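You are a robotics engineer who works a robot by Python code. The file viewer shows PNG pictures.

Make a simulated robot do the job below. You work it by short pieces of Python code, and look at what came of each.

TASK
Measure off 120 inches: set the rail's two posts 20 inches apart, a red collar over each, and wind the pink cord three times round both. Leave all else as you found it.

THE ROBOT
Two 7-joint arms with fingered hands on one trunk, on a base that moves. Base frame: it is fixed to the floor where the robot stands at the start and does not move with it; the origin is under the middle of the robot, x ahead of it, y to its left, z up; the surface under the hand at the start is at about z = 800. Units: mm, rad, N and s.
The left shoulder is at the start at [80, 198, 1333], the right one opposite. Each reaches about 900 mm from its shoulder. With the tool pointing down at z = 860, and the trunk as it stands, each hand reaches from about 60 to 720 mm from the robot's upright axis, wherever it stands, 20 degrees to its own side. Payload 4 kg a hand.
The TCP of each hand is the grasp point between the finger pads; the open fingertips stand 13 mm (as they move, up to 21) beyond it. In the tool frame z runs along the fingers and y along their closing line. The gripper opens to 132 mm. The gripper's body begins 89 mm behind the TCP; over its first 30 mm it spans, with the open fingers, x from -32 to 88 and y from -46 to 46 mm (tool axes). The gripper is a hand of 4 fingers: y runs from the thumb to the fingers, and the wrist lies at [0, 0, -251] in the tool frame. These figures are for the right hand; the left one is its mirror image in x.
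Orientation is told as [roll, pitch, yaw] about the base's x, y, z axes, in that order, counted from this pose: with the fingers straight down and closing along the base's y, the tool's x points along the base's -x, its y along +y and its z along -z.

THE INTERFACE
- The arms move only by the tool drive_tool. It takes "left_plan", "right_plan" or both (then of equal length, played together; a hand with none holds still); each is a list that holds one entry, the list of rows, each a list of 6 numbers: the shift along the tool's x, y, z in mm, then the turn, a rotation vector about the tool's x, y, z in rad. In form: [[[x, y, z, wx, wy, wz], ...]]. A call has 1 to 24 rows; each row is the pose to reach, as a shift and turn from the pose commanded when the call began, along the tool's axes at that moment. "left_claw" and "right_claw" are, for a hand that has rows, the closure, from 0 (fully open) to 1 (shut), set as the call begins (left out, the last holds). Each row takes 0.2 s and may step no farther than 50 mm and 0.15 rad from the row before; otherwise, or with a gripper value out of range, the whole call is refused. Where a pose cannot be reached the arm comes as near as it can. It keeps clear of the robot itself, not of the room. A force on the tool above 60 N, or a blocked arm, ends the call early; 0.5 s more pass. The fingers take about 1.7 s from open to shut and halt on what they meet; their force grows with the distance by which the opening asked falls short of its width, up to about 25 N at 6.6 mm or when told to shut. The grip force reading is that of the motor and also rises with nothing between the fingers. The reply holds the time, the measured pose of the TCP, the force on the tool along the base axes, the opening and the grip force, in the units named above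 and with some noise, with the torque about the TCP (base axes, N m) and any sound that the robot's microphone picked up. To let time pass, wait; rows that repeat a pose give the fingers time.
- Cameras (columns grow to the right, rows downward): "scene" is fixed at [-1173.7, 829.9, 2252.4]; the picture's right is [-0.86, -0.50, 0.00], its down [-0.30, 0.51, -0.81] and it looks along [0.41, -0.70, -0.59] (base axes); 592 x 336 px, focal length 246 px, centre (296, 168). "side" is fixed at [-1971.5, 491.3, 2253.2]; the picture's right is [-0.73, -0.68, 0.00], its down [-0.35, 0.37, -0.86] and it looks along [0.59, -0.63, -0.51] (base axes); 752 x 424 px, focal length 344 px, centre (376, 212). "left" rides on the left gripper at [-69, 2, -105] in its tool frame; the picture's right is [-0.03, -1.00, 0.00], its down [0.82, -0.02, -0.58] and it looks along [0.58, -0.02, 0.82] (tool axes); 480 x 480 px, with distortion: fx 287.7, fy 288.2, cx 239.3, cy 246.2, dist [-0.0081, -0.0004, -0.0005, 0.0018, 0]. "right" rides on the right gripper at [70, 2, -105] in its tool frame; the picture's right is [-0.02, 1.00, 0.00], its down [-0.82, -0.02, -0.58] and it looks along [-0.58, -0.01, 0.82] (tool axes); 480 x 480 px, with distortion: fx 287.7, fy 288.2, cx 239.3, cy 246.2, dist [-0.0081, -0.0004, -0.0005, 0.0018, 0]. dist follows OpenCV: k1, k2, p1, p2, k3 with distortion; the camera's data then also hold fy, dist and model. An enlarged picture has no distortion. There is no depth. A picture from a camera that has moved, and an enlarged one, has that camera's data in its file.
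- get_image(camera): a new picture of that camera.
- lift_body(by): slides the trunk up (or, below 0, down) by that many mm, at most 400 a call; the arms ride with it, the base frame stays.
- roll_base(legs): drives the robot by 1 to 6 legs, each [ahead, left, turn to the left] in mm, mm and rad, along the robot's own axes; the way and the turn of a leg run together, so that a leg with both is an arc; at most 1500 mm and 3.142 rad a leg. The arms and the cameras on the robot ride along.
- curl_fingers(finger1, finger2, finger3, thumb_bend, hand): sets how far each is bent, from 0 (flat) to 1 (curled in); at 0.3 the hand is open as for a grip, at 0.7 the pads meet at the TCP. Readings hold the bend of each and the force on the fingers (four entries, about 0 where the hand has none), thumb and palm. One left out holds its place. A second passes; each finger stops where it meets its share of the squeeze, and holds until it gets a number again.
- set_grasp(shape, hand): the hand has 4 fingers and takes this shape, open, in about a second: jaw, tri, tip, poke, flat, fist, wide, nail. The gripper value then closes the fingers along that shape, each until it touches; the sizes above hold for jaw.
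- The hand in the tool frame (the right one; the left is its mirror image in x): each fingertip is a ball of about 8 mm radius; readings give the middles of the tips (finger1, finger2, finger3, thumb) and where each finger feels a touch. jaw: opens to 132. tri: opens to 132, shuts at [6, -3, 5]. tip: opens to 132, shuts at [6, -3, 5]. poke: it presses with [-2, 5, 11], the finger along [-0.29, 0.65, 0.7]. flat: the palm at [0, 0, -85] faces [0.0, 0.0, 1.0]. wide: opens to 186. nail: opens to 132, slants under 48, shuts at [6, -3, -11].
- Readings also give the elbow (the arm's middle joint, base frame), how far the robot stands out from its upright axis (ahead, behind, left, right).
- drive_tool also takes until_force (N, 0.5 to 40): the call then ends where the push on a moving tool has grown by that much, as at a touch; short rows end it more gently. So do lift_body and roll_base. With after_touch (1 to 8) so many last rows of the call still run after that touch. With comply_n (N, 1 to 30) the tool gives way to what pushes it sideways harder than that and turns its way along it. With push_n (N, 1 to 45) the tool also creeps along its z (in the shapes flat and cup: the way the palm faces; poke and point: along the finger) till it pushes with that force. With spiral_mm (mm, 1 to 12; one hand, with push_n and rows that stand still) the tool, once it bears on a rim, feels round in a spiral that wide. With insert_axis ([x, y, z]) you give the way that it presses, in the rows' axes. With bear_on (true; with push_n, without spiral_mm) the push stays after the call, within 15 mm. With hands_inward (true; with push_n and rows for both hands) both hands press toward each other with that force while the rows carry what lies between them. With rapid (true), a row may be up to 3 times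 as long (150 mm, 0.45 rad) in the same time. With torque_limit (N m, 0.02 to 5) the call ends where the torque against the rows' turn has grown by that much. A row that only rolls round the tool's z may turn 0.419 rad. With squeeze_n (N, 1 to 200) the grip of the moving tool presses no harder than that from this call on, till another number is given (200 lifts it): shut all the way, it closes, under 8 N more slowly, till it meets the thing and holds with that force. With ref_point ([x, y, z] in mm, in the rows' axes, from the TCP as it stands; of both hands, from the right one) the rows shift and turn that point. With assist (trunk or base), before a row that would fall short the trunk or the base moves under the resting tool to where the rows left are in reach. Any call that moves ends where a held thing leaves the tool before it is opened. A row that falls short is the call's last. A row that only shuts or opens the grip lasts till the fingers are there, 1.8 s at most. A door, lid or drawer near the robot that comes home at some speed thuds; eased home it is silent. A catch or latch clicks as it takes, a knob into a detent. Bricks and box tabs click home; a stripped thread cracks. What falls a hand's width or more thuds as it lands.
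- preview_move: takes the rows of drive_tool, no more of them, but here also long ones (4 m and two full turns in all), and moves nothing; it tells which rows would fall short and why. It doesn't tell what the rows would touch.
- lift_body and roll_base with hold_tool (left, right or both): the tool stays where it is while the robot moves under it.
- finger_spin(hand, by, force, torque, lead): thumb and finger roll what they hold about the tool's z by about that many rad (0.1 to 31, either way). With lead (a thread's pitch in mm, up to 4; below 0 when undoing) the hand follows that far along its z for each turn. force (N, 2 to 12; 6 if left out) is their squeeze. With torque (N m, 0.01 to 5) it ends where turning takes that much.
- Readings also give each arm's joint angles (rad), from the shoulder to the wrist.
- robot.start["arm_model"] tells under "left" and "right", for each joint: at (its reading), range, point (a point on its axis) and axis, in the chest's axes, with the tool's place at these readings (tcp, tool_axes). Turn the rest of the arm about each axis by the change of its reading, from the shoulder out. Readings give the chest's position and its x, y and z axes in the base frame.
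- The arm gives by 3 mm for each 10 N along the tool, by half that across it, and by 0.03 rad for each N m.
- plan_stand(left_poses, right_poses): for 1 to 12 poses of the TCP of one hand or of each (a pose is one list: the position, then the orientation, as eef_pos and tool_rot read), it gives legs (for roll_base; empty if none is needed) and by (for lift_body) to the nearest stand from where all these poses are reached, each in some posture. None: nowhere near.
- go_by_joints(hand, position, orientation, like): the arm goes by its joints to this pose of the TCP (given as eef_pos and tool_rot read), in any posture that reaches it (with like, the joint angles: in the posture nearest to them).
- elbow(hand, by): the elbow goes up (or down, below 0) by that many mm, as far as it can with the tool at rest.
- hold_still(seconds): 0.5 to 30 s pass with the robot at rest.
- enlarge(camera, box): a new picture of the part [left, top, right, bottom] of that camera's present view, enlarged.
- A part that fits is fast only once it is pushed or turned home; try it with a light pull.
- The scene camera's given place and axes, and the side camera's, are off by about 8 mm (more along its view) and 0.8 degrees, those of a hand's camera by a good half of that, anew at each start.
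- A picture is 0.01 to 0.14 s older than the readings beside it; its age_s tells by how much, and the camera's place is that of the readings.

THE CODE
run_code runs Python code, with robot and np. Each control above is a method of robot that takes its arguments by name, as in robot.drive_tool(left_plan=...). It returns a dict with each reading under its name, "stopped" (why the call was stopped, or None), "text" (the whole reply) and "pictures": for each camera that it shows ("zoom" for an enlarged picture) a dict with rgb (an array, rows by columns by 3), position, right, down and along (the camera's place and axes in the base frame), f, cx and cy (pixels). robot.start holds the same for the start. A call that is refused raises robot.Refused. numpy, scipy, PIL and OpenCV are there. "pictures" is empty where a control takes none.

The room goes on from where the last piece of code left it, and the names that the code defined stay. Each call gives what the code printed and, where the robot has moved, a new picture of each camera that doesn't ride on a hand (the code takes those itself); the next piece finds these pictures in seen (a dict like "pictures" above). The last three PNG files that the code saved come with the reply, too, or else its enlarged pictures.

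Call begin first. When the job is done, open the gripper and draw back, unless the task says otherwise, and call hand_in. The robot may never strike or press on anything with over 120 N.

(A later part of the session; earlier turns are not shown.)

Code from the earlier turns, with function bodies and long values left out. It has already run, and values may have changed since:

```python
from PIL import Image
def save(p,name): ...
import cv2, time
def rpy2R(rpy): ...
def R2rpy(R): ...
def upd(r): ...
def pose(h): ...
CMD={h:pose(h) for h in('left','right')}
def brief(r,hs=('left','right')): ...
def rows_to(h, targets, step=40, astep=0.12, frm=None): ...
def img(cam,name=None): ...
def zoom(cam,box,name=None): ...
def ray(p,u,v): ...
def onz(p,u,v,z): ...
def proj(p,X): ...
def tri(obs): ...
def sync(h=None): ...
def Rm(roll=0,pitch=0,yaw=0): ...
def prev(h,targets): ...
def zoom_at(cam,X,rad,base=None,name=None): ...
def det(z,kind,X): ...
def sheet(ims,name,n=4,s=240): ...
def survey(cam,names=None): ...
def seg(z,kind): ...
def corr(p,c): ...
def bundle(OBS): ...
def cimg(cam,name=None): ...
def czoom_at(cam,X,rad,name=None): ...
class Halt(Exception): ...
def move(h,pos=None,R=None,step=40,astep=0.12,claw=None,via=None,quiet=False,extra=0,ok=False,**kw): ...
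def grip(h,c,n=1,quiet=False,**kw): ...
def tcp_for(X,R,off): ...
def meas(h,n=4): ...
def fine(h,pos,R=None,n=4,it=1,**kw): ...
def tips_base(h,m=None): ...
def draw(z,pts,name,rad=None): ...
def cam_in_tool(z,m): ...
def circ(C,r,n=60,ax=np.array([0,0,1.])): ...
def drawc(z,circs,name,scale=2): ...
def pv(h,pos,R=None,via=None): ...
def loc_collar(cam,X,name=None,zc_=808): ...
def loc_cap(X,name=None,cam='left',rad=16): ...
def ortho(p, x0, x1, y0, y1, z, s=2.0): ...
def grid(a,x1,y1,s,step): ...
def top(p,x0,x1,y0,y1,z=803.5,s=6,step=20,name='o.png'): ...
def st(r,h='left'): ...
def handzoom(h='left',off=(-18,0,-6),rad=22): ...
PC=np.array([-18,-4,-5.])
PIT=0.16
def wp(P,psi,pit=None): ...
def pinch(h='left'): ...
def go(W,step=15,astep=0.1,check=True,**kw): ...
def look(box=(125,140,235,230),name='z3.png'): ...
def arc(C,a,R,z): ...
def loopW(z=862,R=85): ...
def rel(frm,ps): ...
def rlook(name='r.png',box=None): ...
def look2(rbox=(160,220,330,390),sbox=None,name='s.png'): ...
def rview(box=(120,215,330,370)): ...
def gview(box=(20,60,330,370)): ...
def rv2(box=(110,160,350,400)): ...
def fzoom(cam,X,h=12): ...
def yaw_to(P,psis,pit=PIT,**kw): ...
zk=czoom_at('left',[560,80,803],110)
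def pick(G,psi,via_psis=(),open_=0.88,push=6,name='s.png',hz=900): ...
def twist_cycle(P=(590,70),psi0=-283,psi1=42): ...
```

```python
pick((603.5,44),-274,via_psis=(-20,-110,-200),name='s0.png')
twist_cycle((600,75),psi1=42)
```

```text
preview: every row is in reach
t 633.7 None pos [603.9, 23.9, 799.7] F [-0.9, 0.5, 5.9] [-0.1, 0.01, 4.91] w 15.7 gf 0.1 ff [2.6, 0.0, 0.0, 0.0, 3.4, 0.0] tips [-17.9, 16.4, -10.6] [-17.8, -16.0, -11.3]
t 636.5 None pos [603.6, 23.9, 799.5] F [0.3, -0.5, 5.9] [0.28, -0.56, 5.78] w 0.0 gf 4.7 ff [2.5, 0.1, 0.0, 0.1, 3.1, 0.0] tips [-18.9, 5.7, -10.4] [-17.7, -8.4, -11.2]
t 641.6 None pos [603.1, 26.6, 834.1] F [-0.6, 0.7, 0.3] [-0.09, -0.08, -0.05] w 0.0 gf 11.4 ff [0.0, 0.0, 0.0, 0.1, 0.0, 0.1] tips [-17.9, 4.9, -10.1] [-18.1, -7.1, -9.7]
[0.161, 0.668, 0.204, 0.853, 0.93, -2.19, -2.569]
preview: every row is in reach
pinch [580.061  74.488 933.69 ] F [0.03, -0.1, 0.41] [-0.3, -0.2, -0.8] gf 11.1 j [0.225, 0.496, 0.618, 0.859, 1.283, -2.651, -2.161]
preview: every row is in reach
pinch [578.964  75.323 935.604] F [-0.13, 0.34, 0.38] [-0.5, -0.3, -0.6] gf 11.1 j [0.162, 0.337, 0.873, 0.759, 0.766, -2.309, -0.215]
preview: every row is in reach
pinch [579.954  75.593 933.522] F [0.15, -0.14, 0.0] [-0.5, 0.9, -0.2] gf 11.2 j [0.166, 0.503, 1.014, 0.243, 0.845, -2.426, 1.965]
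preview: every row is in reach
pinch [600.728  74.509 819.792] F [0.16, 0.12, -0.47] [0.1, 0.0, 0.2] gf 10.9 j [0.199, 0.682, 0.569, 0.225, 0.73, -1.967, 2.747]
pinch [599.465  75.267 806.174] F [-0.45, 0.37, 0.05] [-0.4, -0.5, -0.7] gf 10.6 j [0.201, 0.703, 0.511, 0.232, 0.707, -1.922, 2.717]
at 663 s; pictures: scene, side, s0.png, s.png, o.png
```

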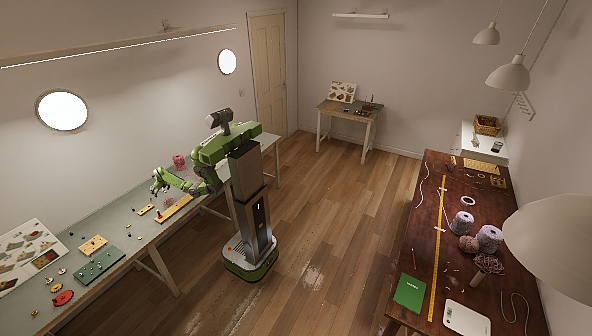

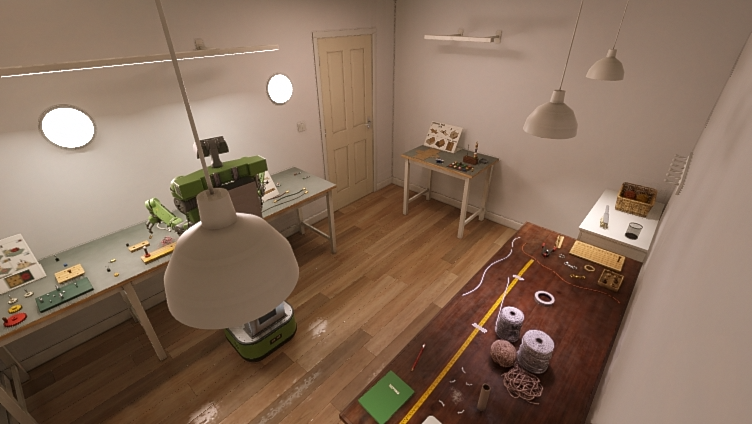

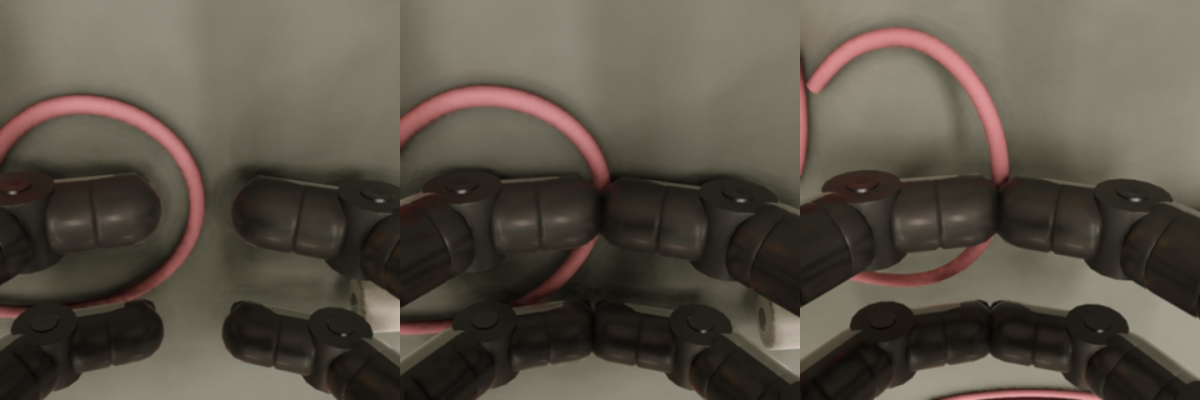

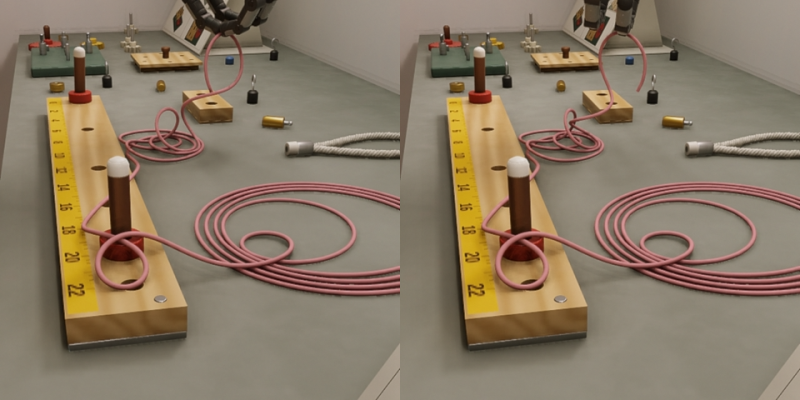

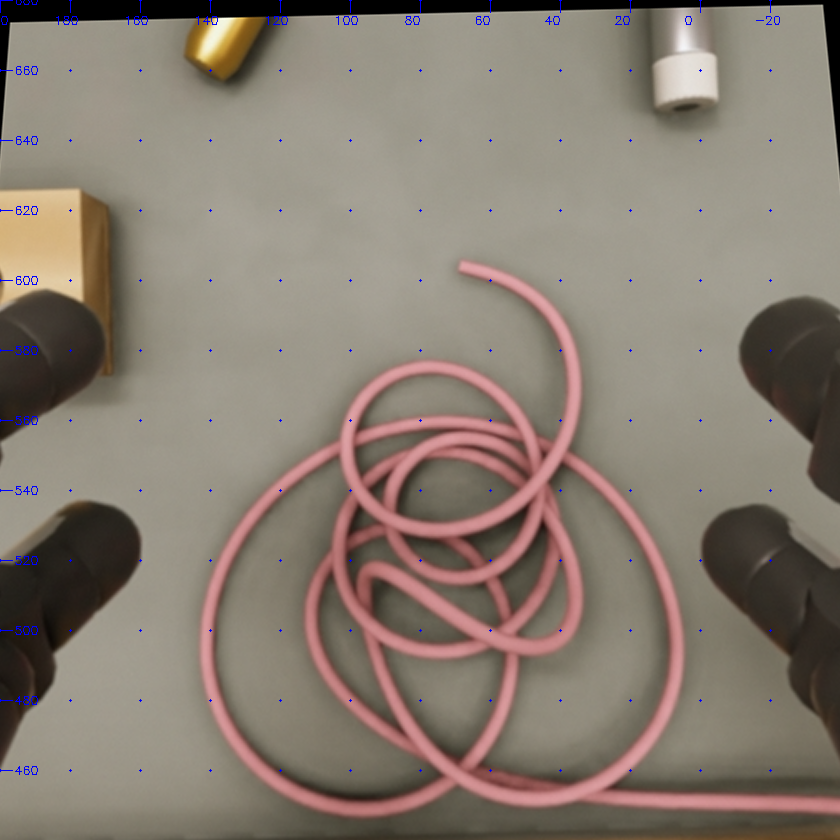

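```python
zl=czoom_at('left',[590,50,806],40,'z1.png')
zr=czoom_at('right',[590,50,806],60,'z2.png')
print(proj(zl,[604,68,804]),proj(zr,[604,68,804]),proj(zr,[604,68,824]))
```

```text
[147.903 165.613] [211.095 251.185] [207.203 320.675]
at 663 s; pictures: z1.png, z2.png
```

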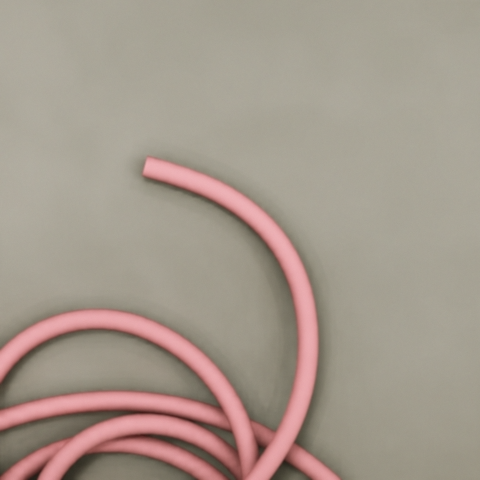

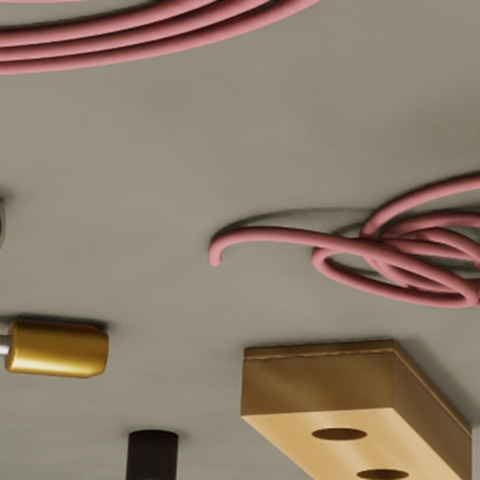

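```python
pick((599.5,54),-284,via_psis=(-20,-110,-200),name='s0.png')
```

```text
preview: every row is in reach
t 678.1 None pos [592.9, 34.7, 800.5] F [-1.2, -0.2, 6.4] [-0.54, 0.25, 4.87] w 15.9 gf 0.1 ff [2.4, 0.0, 0.0, 0.2, 3.2, 0.0] tips [-18.0, 15.6, -10.8] [-18.0, -15.7, -10.8]
t 680.9 None pos [593.4, 34.4, 800.7] F [-0.5, -0.2, 6.4] [-0.26, 0.4, 5.93] w 0.0 gf 5.5 ff [1.1, 0.1, 0.1, 0.1, 3.1, 0.0] tips [-18.6, 6.8, -10.1] [-18.3, -7.4, -10.5]
t 685.9 None pos [594.7, 37.0, 835.3] F [-0.2, 0.3, 0.0] [-0.22, -0.17, -0.07] w 0.0 gf 11.3 ff [0.1, 0.1, 0.0, 0.0, 0.0, 0.0] tips [-18.0, 5.5, -10.2] [-17.6, -7.2, -10.0]
[0.178, 0.67, 0.209, 0.843, 0.951, -2.236, -2.74]
at 686 s; pictures: scene, side, s0.png
```

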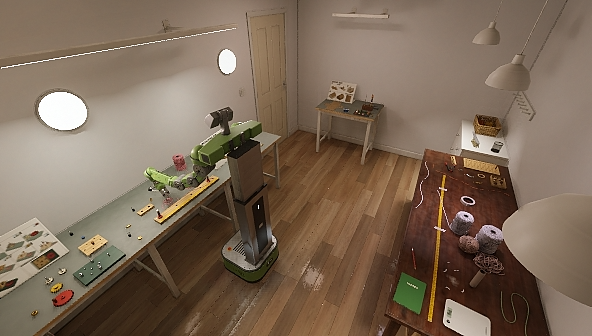

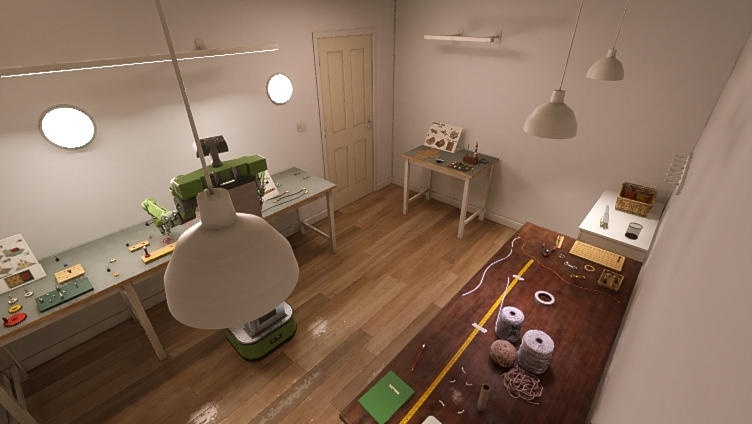

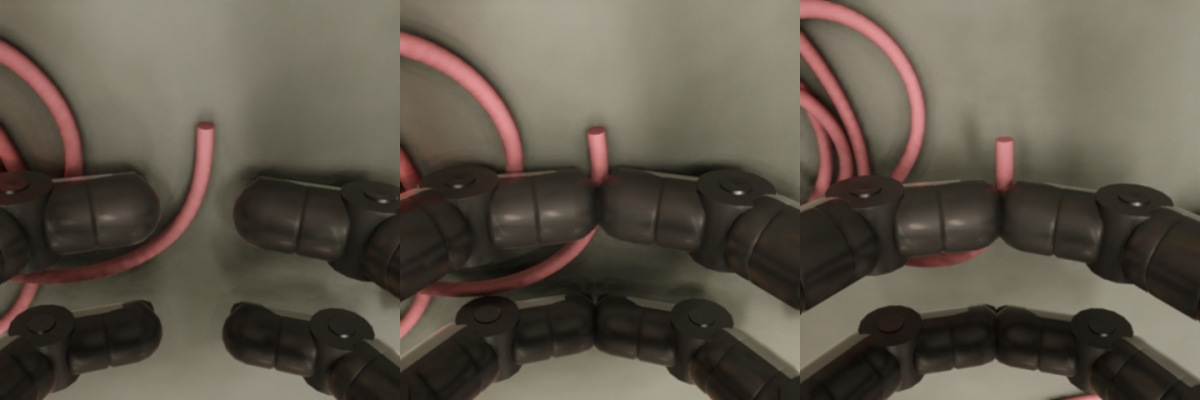

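```python
twist_cycle((615,85),psi1=42)
```

```text
preview: every row is in reach
pinch [595.308  86.276 933.647] F [0.11, -0.2, -0.26] [-0.3, -0.2, 0.6] gf 10.9 j [0.234, 0.585, 0.55, 0.806, 1.203, -2.566, -2.241]
preview: every row is in reach
pinch [594.568  86.356 934.598] F [0.25, 0.47, -0.2] [-0.1, 1.0, 0.4] gf 11.2 j [0.173, 0.422, 0.81, 0.71, 0.726, -2.262, -0.253]
preview: every row is in reach
pinch [595.296  84.731 935.212] F [0.34, -0.11, -0.03] [-0.1, -0.1, -0.6] gf 11.6 j [0.178, 0.63, 0.881, 0.218, 0.808, -2.377, 1.927]
preview: every row is in reach
pinch [614.056  84.388 819.762] F [0.2, 0.23, 0.03] [-0.3, 0.0, -0.3] gf 11.1 j [0.209, 0.841, 0.382, 0.206, 0.691, -1.901, 2.698]
pinch [615.056  85.388 806.662] F [0.46, -0.36, -0.26] [-0.3, -0.8, 0.1] gf 10.8 j [0.209, 0.878, 0.307, 0.215, 0.668, -1.855, 2.674]
at 708 s; pictures: scene, side, s.png, o.png
```

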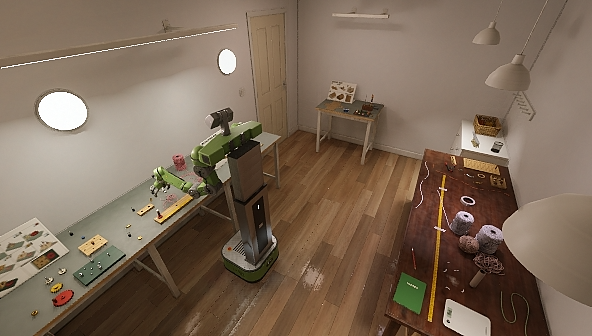

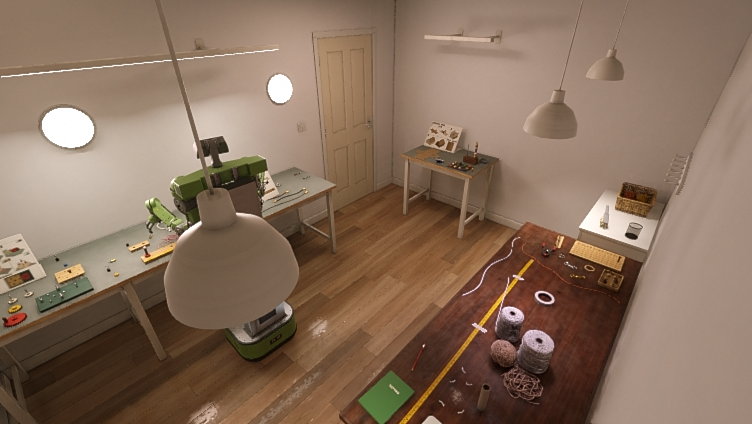

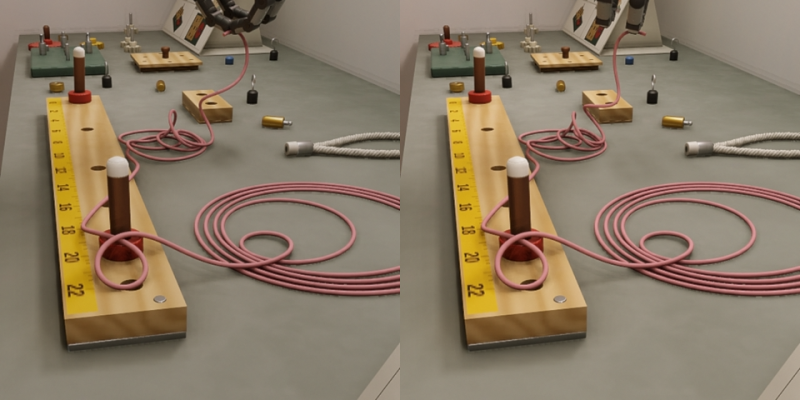

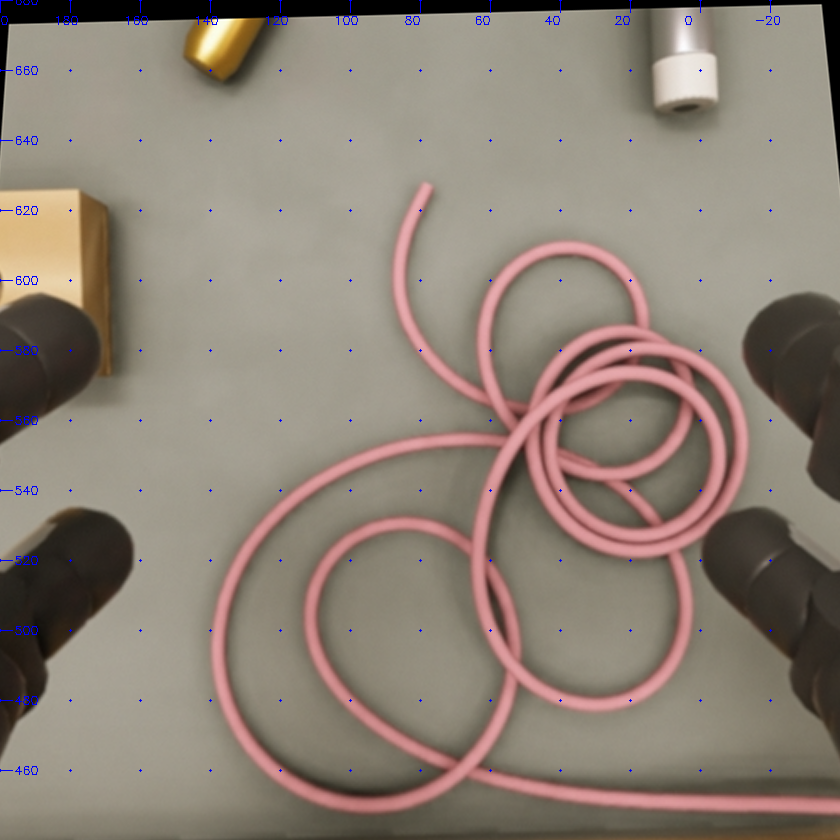

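```python
pick((604,86),-182,via_psis=(-20,-100),name='s0.png')
z=zoom('scene',(145,175,205,220),'z3.png')
```

```text
preview: every row is in reach
t 721.0 None pos [624.6, 86.0, 801.2] F [-0.7, -1.1, 6.9] [-0.38, -0.05, 4.34] w 15.3 gf 0.0 ff [3.3, 0.0, 0.0, 0.0, 4.2, 0.0] tips [-18.5, 16.1, -10.9] [-19.3, -15.1, -9.8]
t 723.8 None pos [624.5, 85.8, 800.7] F [0.9, 1.0, 6.2] [-0.38, 0.28, 5.99] w 0.1 gf 4.5 ff [1.8, 0.0, 0.1, 0.0, 3.8, 0.1] tips [-19.0, 5.8, -10.7] [-18.5, -8.6, -10.3]
t 728.7 None pos [621.0, 84.8, 835.2] F [0.3, -0.4, -0.1] [0.23, -0.02, -0.31] w 0.1 gf 11.1 ff [0.1, 0.0, 0.0, 0.1, 0.1, 0.0] tips [-17.6, 4.6, -10.5] [-19.5, -8.4, -10.5]
[0.204, 0.529, 0.347, 0.892, 0.677, -1.967, -1.154]
at 729 s; pictures: scene, side, s0.png, z3.png
```

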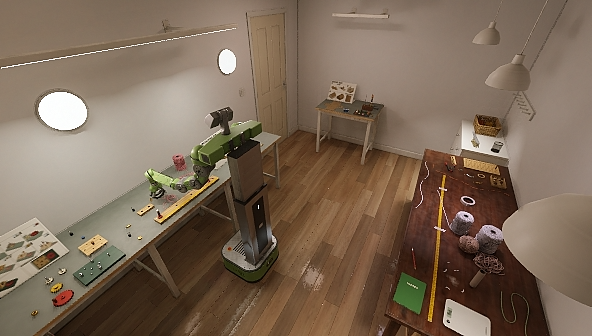

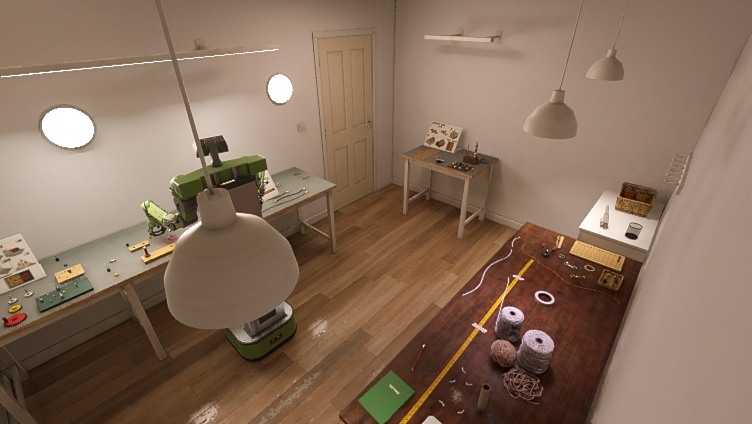

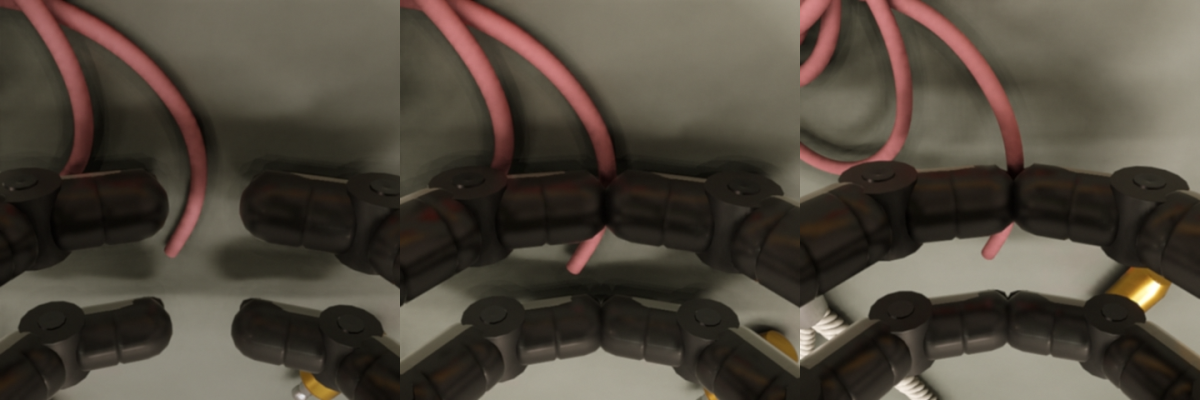

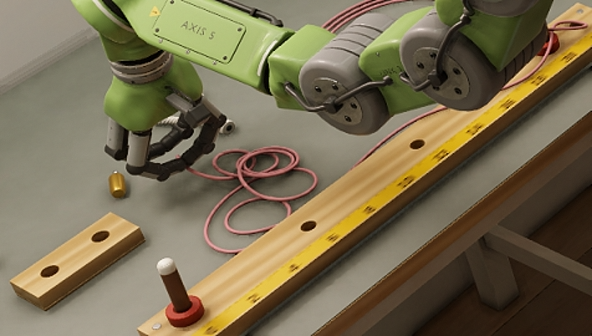

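```python
r=go([([570,70,935],-180)],step=15)
r=upd(robot.lift_body(by=115)); r=upd(robot.roll_base(legs=[[-45,0,0]])); sync(); print(r['chest position'],pinch())
r=move('right',[385,-595,1020],Rm(0,-0.45,np.radians(82)),quiet=True)
W=[([530,50,1130],-180,0.6),([525,50,1280],-180,1.15),([520,50,1450],-180,1.5),([500,60,1620],-180,1.57),([480,80,1780],-180,1.65),([450,150,1930],-175,1.8)]
ims=[]
for Wk in [W[:2],W[2:3],W[3:4],W[4:]]:
    r=go(Wk,step=20,astep=0.09); ims.append(rv2((110,160,350,400)))
sheet(ims,'s.png',2,480)
```

```text
preview: every row is in reach
pinch [569.732  68.8   935.361] F [-0.2, -0.25, 0.39] [-0.1, 0.8, -0.2] gf 11.1 j [0.178, 0.335, 0.719, 0.997, 0.949, -2.419, -0.817]
[-80.4, -219.9, 1399.1] [ 518.631   69.333 1054.118]
preview: every row is in reach
pinch [ 529.618   50.445 1276.577] F [-0.14, -0.01, 0.1] [0.2, 0.8, 0.3] gf 11.8 j [0.227, -0.028, 0.836, 1.85, 0.778, -1.831, -1.096]
preview: every row is in reach
pinch [ 523.615   49.902 1447.707] F [0.03, -0.33, 0.02] [-0.2, 0.3, -0.9] gf 11.2 j [0.253, 0.164, 0.963, 1.836, 0.798, -1.766, -1.068]
preview: every row is in reach
pinch [ 505.392   59.505 1616.803] F [0.38, -0.07, 0.24] [-0.1, -0.2, 0.1] gf 11.2 j [0.314, 0.62, 1.143, 1.459, 0.99, -2.021, -0.871]
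preview: every row is in reach
pinch [ 454.942  151.158 1925.339] F [0.2, 0.34, 0.49] [-0.2, 0.0, -0.7] gf 11.1 j [0.628, 1.707, 0.789, 0.712, 1.037, -1.674, -1.033]
at 749 s; pictures: scene, side, s.png
```

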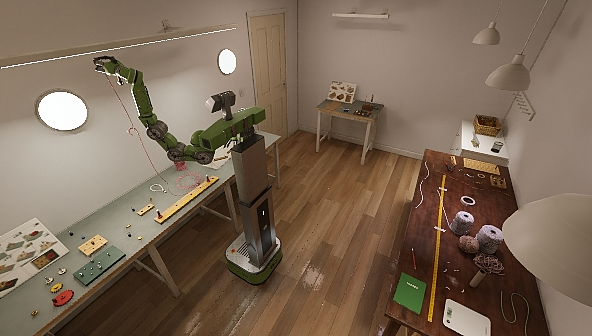

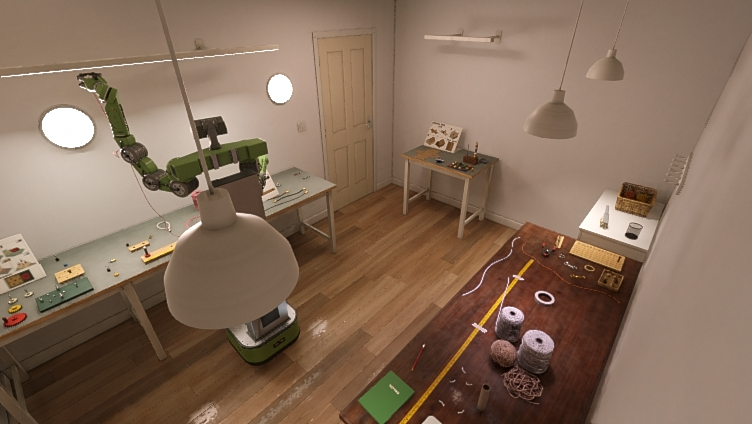

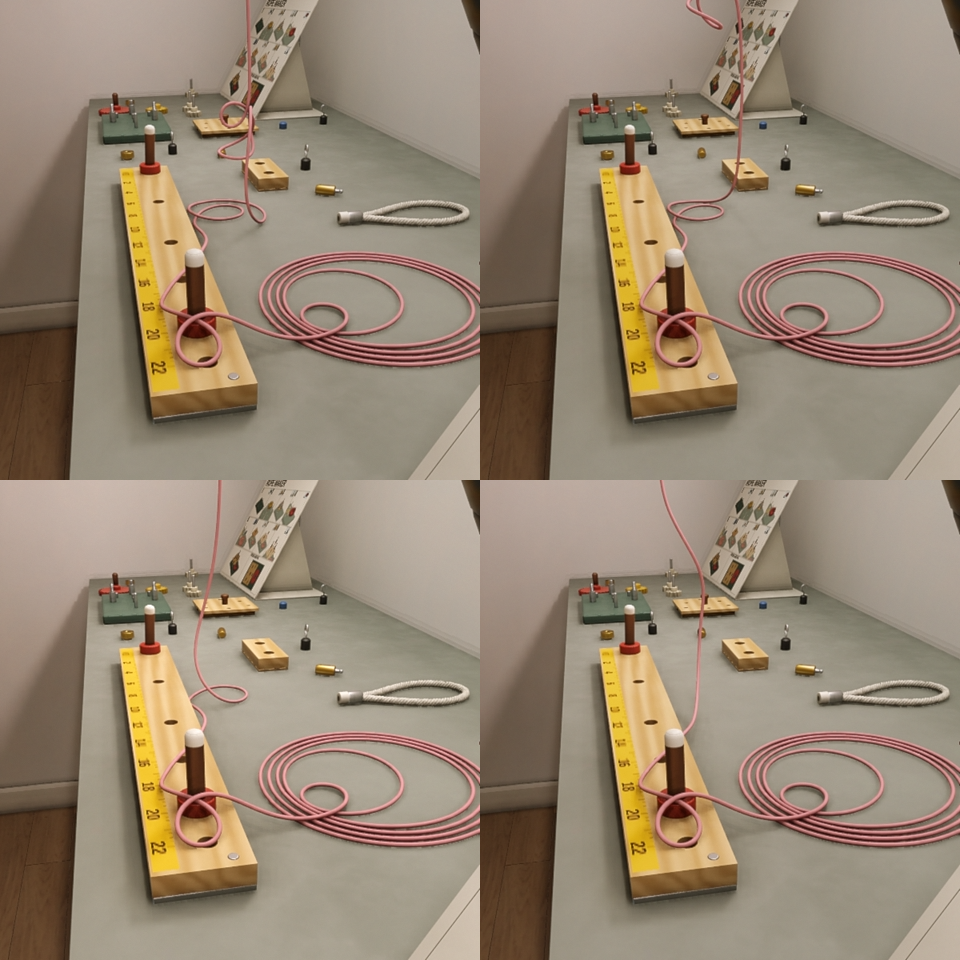

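```python
a=zoom('scene',(118,118,146,146))['rgb']; H,Wd=a.shape[:2]; a=a[:,(Wd-H)//2:(Wd+H)//2]
b=zoom('side',(104,138,132,166))['rgb']; H,Wd=b.shape[:2]; b=b[:,(Wd-H)//2:(Wd+H)//2]
sheet([a.copy(),b.copy()],'s.png',2,480)
```

```text
at 753 s; pictures: s.png
```

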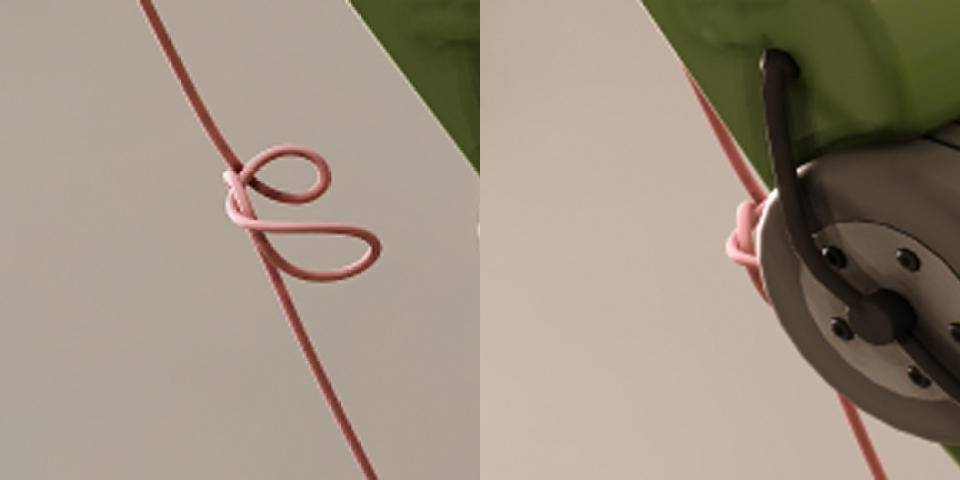

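```python
r=go([([470,-20,1930],-180,1.75)],step=20)
Rh=Rm(0,-np.pi/2+0.1,np.radians(62))
via=[(np.array([390,-480,1120.]),Rm(0,-0.8,np.radians(75))),(np.array([395,-300,1260.]),Rm(0,-1.25,np.radians(65)))]
assert pv('right',[410,-140,1370],Rh,via=via)
r=move('right',[410,-140,1370],Rh,via=via,step=30,extra=2); print(r['right_joint angles'])
r=upd(robot.hold_still(seconds=2))
pr=cimg('right','r.png')
```

```text
preview: every row is in reach
pinch [ 475.212  -18.225 1926.092] F [0.08, -0.02, 0.15] [0.0, 0.7, 1.1] gf 11.0 j [0.005, 1.745, 0.822, 0.702, 0.578, -1.831, -0.993]
preview: every row is in reach
t 765.0 stopped None
  right pos [416.1, -139.6, 1367.9] rot [0.041, -1.468, 1.043] F [0.1, -0.3, 0.6] T [-0.04, 0.04, -0.02] w 131.9 gf 0.2
[-0.188, -0.515, 1.559, 1.414, 1.393, -1.489, -1.684]
at 767 s; pictures: scene, side, r.png
```

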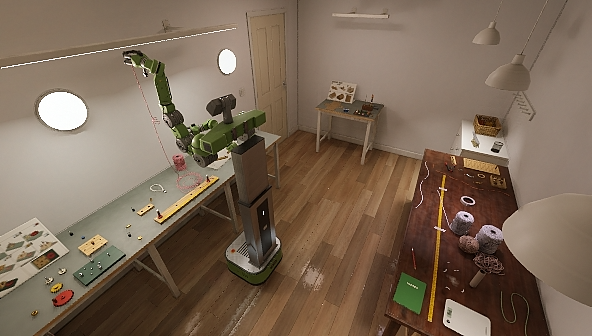

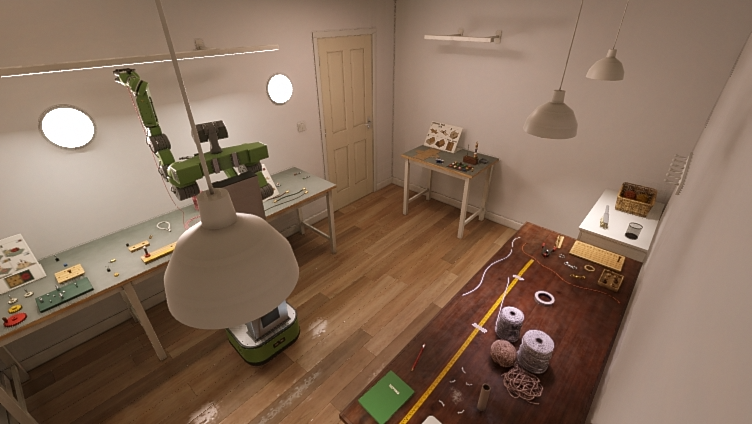

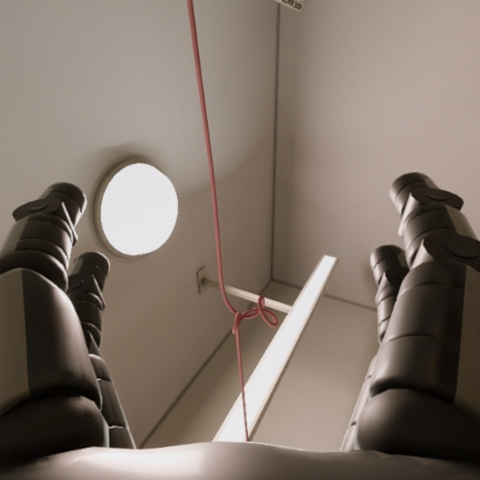

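```python
z=zoom('right',(213,280,288,355)); Image.fromarray(cv2.resize(z['rgb'][::-1,::-1],None,fx=1.5,fy=1.5,interpolation=cv2.INTER_CUBIC)).save('z1.png')
a=zoom('scene',(143,108,168,133))['rgb']; H,Wd=a.shape[:2]; a=a[:,(Wd-H)//2:(Wd+H)//2]; Image.fromarray(cv2.resize(a,None,fx=2,fy=2,interpolation=cv2.INTER_CUBIC)).save('z2.png')
pr1=cimg('right')
CMD['right']=pose('right'); p0,R_=CMD['right']
r=move('right',p0+R_@np.array([0,-60,0]),extra=2); r=upd(robot.hold_still(seconds=1))
pr2=cimg('right','r.png')
```

```text
t 768.6 stopped None
  right pos [469.2, -168.1, 1368.3] rot [0.035, -1.466, 1.053] F [0.0, 0.0, -0.4] T [0.01, 0.0, -0.02] w 131.9 gf 0.1
at 770 s; pictures: scene, side, z1.png, z2.png, r.png
```

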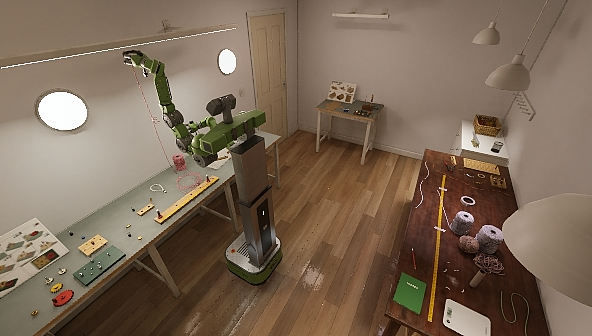

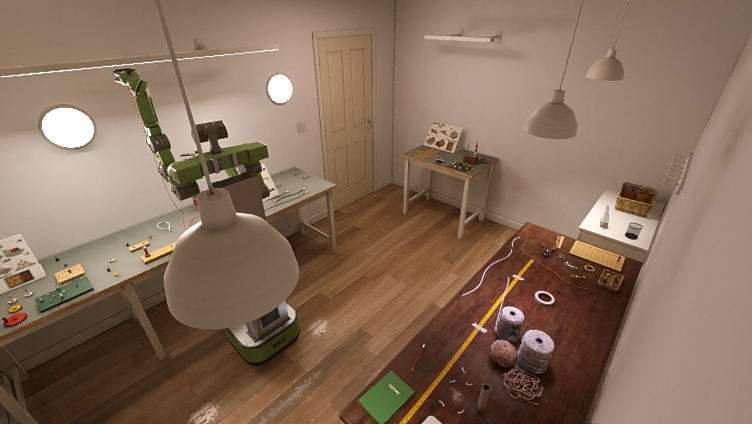

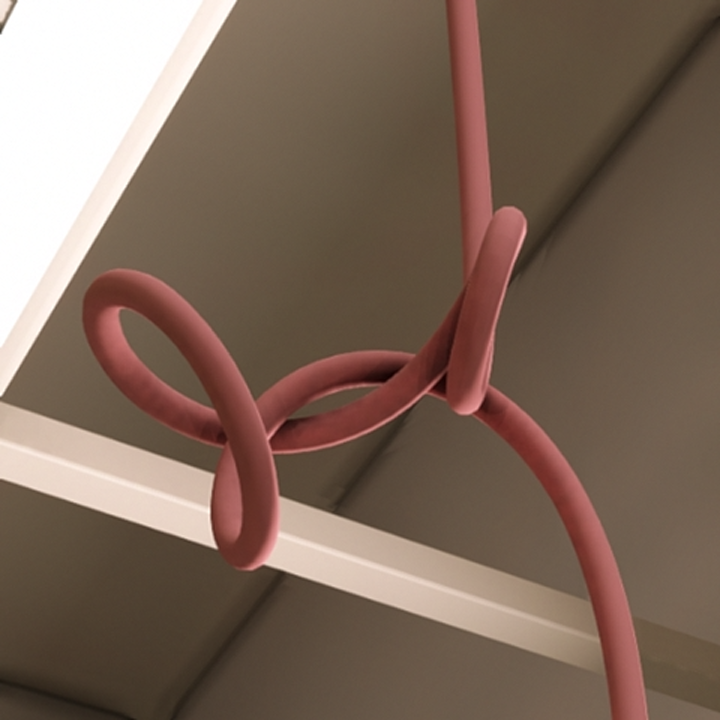

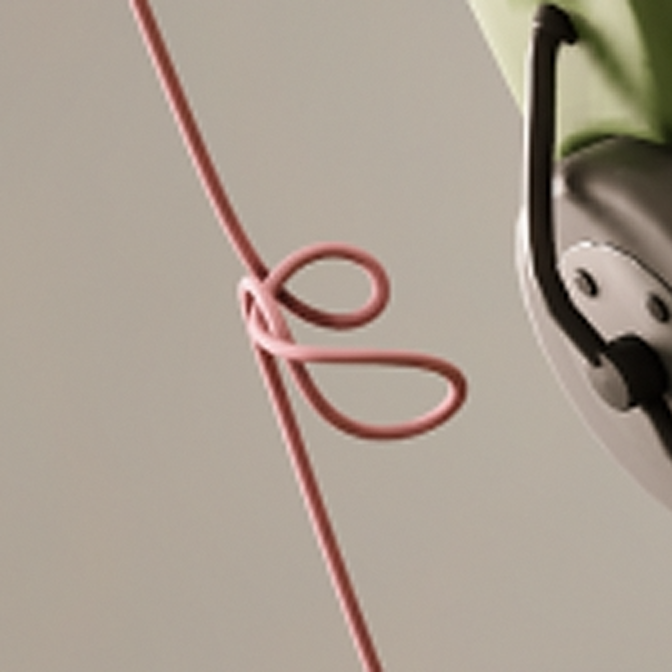

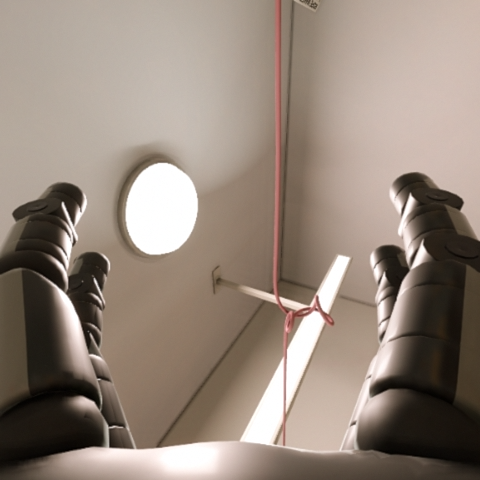

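```python
def cordu(p,v,u0,u1):
    a=p['rgb'][v-1:v+2,u0:u1].astype(float).mean(0); w=np.clip((a[:,0]-a[:,1])/(a[:,0]+a[:,1]+1)-0.12,0,None); 
    return (w*np.arange(u0,u1)).sum()/w.sum()
pts=[]
for v in (40,80,120,160,200,240):
    X,e=tri([(pr1,cordu(pr1,v,175,240),v),(pr2,cordu(pr2,v,255,300),v)]); pts.append(X); print(X,e)
pts=np.array(pts)
print(tri([(pr1,237,318),(pr2,290,318)]))
```

```text
[ 504.713  -32.562 1281.829] [0.9, 0.9]
[ 504.794  -30.188 1306.53 ] [0.8, 0.8]
[ 504.65   -27.672 1334.734] [0.8, 0.8]
[ 504.721  -24.851 1367.237] [0.6, 0.6]
[ 505.123  -22.551 1404.864] [0.5, 0.5]
[ 504.785  -22.619 1447.57 ] [0.4, 0.4]
(array([ 482.075,  -32.86 , 1535.339]), [0.1, 0.1])
at 770 s; pictures: none, as the robot has not moved
```

```python
r=upd(robot.set_grasp(shape='jaw',hand='right'))
Gc=np.array([504.7,-24.8,1368.]); R_=Rm(0,-np.pi/2+0.08,np.radians(62))
tg=tcp_for(Gc,R_,np.array([0,0,4.]))
assert pv('right',tg+[-20,-20,-400],Rm(0,-np.pi/2+0.35,np.radians(62)),via=[(tg,R_)])
r=move('right',tg-R_[:,2]*50,R_,claw=0.65,step=20)
r=move('right',tg,R_,step=10,extra=4)
m=pose('right'); zc=czoom_at('right',m[0]+m[1]@np.array([0,0,5.]),45); 
draw(zc,list(tips_base('right'))+[m[0]+m[1]@np.array([x,0,4.]) for x in(-18,18)],'z1.png',8)
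zs=fzoom('side',Gc,14); zs2=fzoom('scene',Gc,14); sheet([zs,zs2],'s.png',2,400)
```

```text
preview: every row is in reach
t 773.8 stopped None
  right pos [479.2, -72.9, 1374.8] rot [0.017, -1.487, 1.063] F [-0.2, -0.3, 0.4] T [-0.02, 0.02, -0.01] w 53.6 gf 5.2
t 776.4 stopped None
  right pos [502.7, -29.1, 1370.2] rot [0.014, -1.489, 1.067] F [0.0, 0.1, 0.2] T [0.0, 0.0, 0.04] w 46.6 gf 0.0
at 777 s; pictures: scene, side, z1.png, s.png
```

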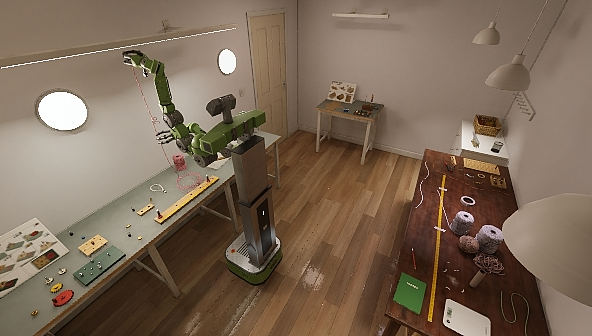

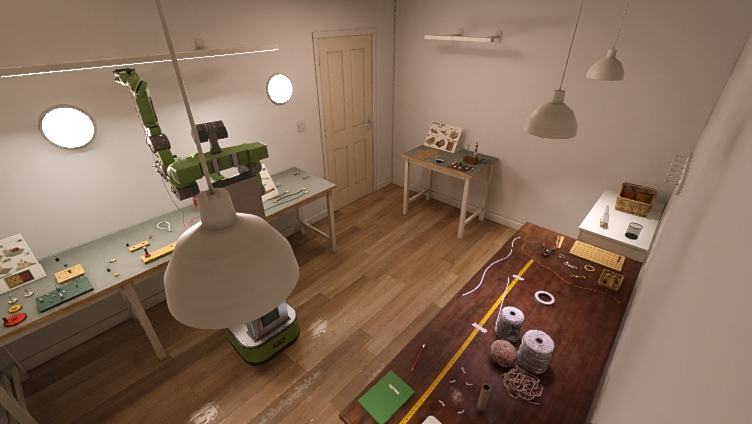

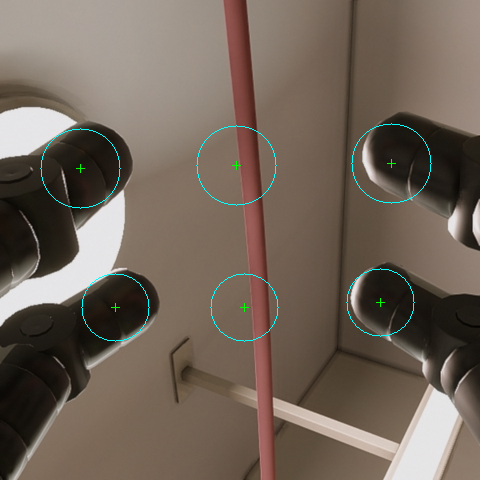

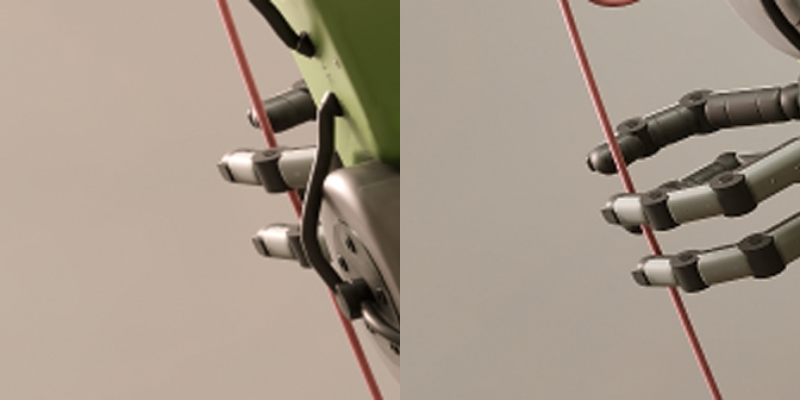

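```python
p0,R_=CMD['right']
def zc_cord():
    r=upd(robot.hold_still(seconds=0.6)); m=pose('right'); z=czoom_at('right',m[0]+m[1]@np.array([0,0,5.]),45); return z
r=move('right',p0+R_@np.array([0,14,0]),quiet=True); za=zc_cord()
r=move('right',p0+R_@np.array([0,-10,0]),quiet=True); zb=zc_cord()
def cu(z,v):
    a=z['rgb'][v-1:v+2].astype(float).mean(0); w=np.clip((a[:,0]-a[:,1])/(a[:,0]+a[:,1]+1)-0.17,0,None)*(a[:,0]>50); 
    i=np.argmax(np.convolve(w,np.ones(15),'same')); s=slice(max(i-16,0),i+17); return (w[s]*np.arange(480)[s]).sum()/w[s].sum()
cp=[]
for v in (100,165,235,305):
    X,e=tri([(za,cu(za,v),v),(zb,cu(zb,v),v)]); cp.append(R_.T@(X-p0)); print(X,e,cp[-1])
sheet([za['rgb'],zb['rgb']],'s.png',2,400)
```

```text
[ 495.451  -39.801 1334.135] [0.2, 0.2] [ 35.162   1.124 -10.825]
[ 495.372  -39.004 1345.527] [0.1, 0.1] [ 23.754   1.567 -11.07 ]
[ 495.628  -37.324 1359.981] [0.1, 0.1] [  9.218   2.13  -10.627]
[ 495.598  -36.57  1376.203] [0.0, 0.0] [ -7.005   2.511 -11.274]
at 780 s; pictures: scene, side, s.png
```

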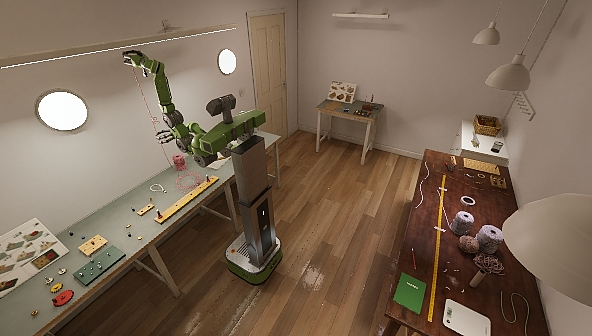

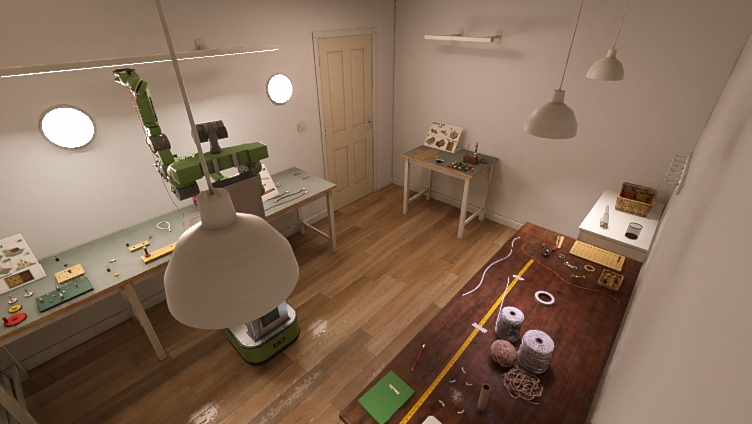

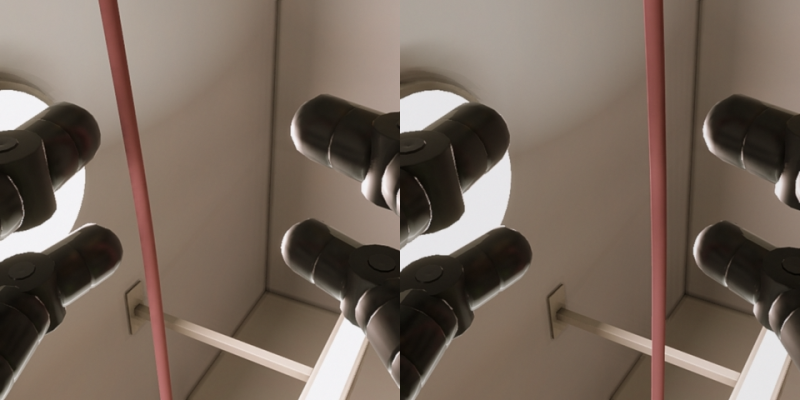

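```python
r=move('right',p0+R_@np.array([0,2,-12]),quiet=True,extra=2)
a=fzoom('scene',Gc,10)
r=grip('right',1.0,n=8,squeeze_n=12)
m=pose('right'); zc=czoom_at('right',m[0]+m[1]@np.array([0,0,5.]),35)
sheet([a,fzoom('scene',Gc,10),zc['rgb']],'s.png',3,400)
```

```text
1.0 w 0.0 gf 11.9 tips [[18.2, 5.9, 5.2], [-18.3, 5.4, 5.4], [-17.6, -5.0, 4.5], [18.8, -4.2, 4.4]] ff [0.1, 0.0, 0.1, 0.0, 0.0, 0.0] F [-0.2, 0.3, 0.2] None
at 785 s; pictures: scene, side, s.png
```

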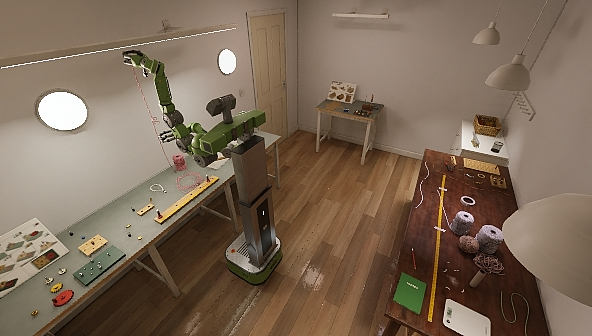

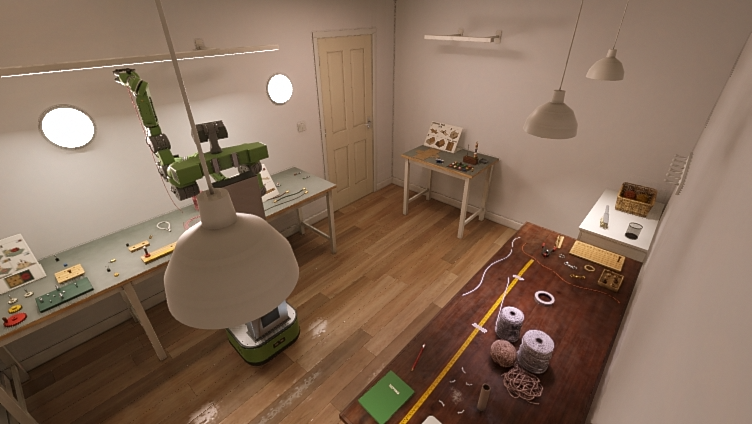

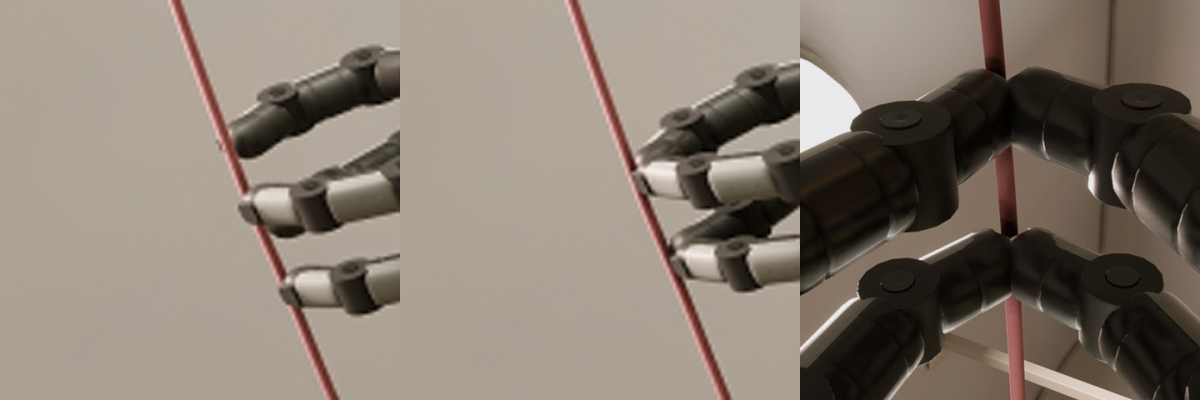

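```python
r=grip('right',0.8,n=3,quiet=True)
r=move('right',p0+R_@np.array([0,2,-3.5]),quiet=True,extra=3)
a=fzoom('scene',Gc,10)
r=grip('right',1.0,n=8,squeeze_n=12)
m=pose('right'); zc=czoom_at('right',m[0]+m[1]@np.array([0,0,5.]),35)
sheet([a,fzoom('scene',Gc,10),zc['rgb']],'s.png',3,400)
```

```text
1.0 w 0.0 gf 11.6 tips [[17.9, 9.9, 5.9], [-18.3, 9.0, 7.1], [-18.5, -9.6, 6.9], [17.3, -5.2, 7.8]] ff [0.0, 0.0, 0.1, 0.0, 0.0, 0.0] F [0.0, 0.5, 0.0] None
at 790 s; pictures: scene, side, s.png
```

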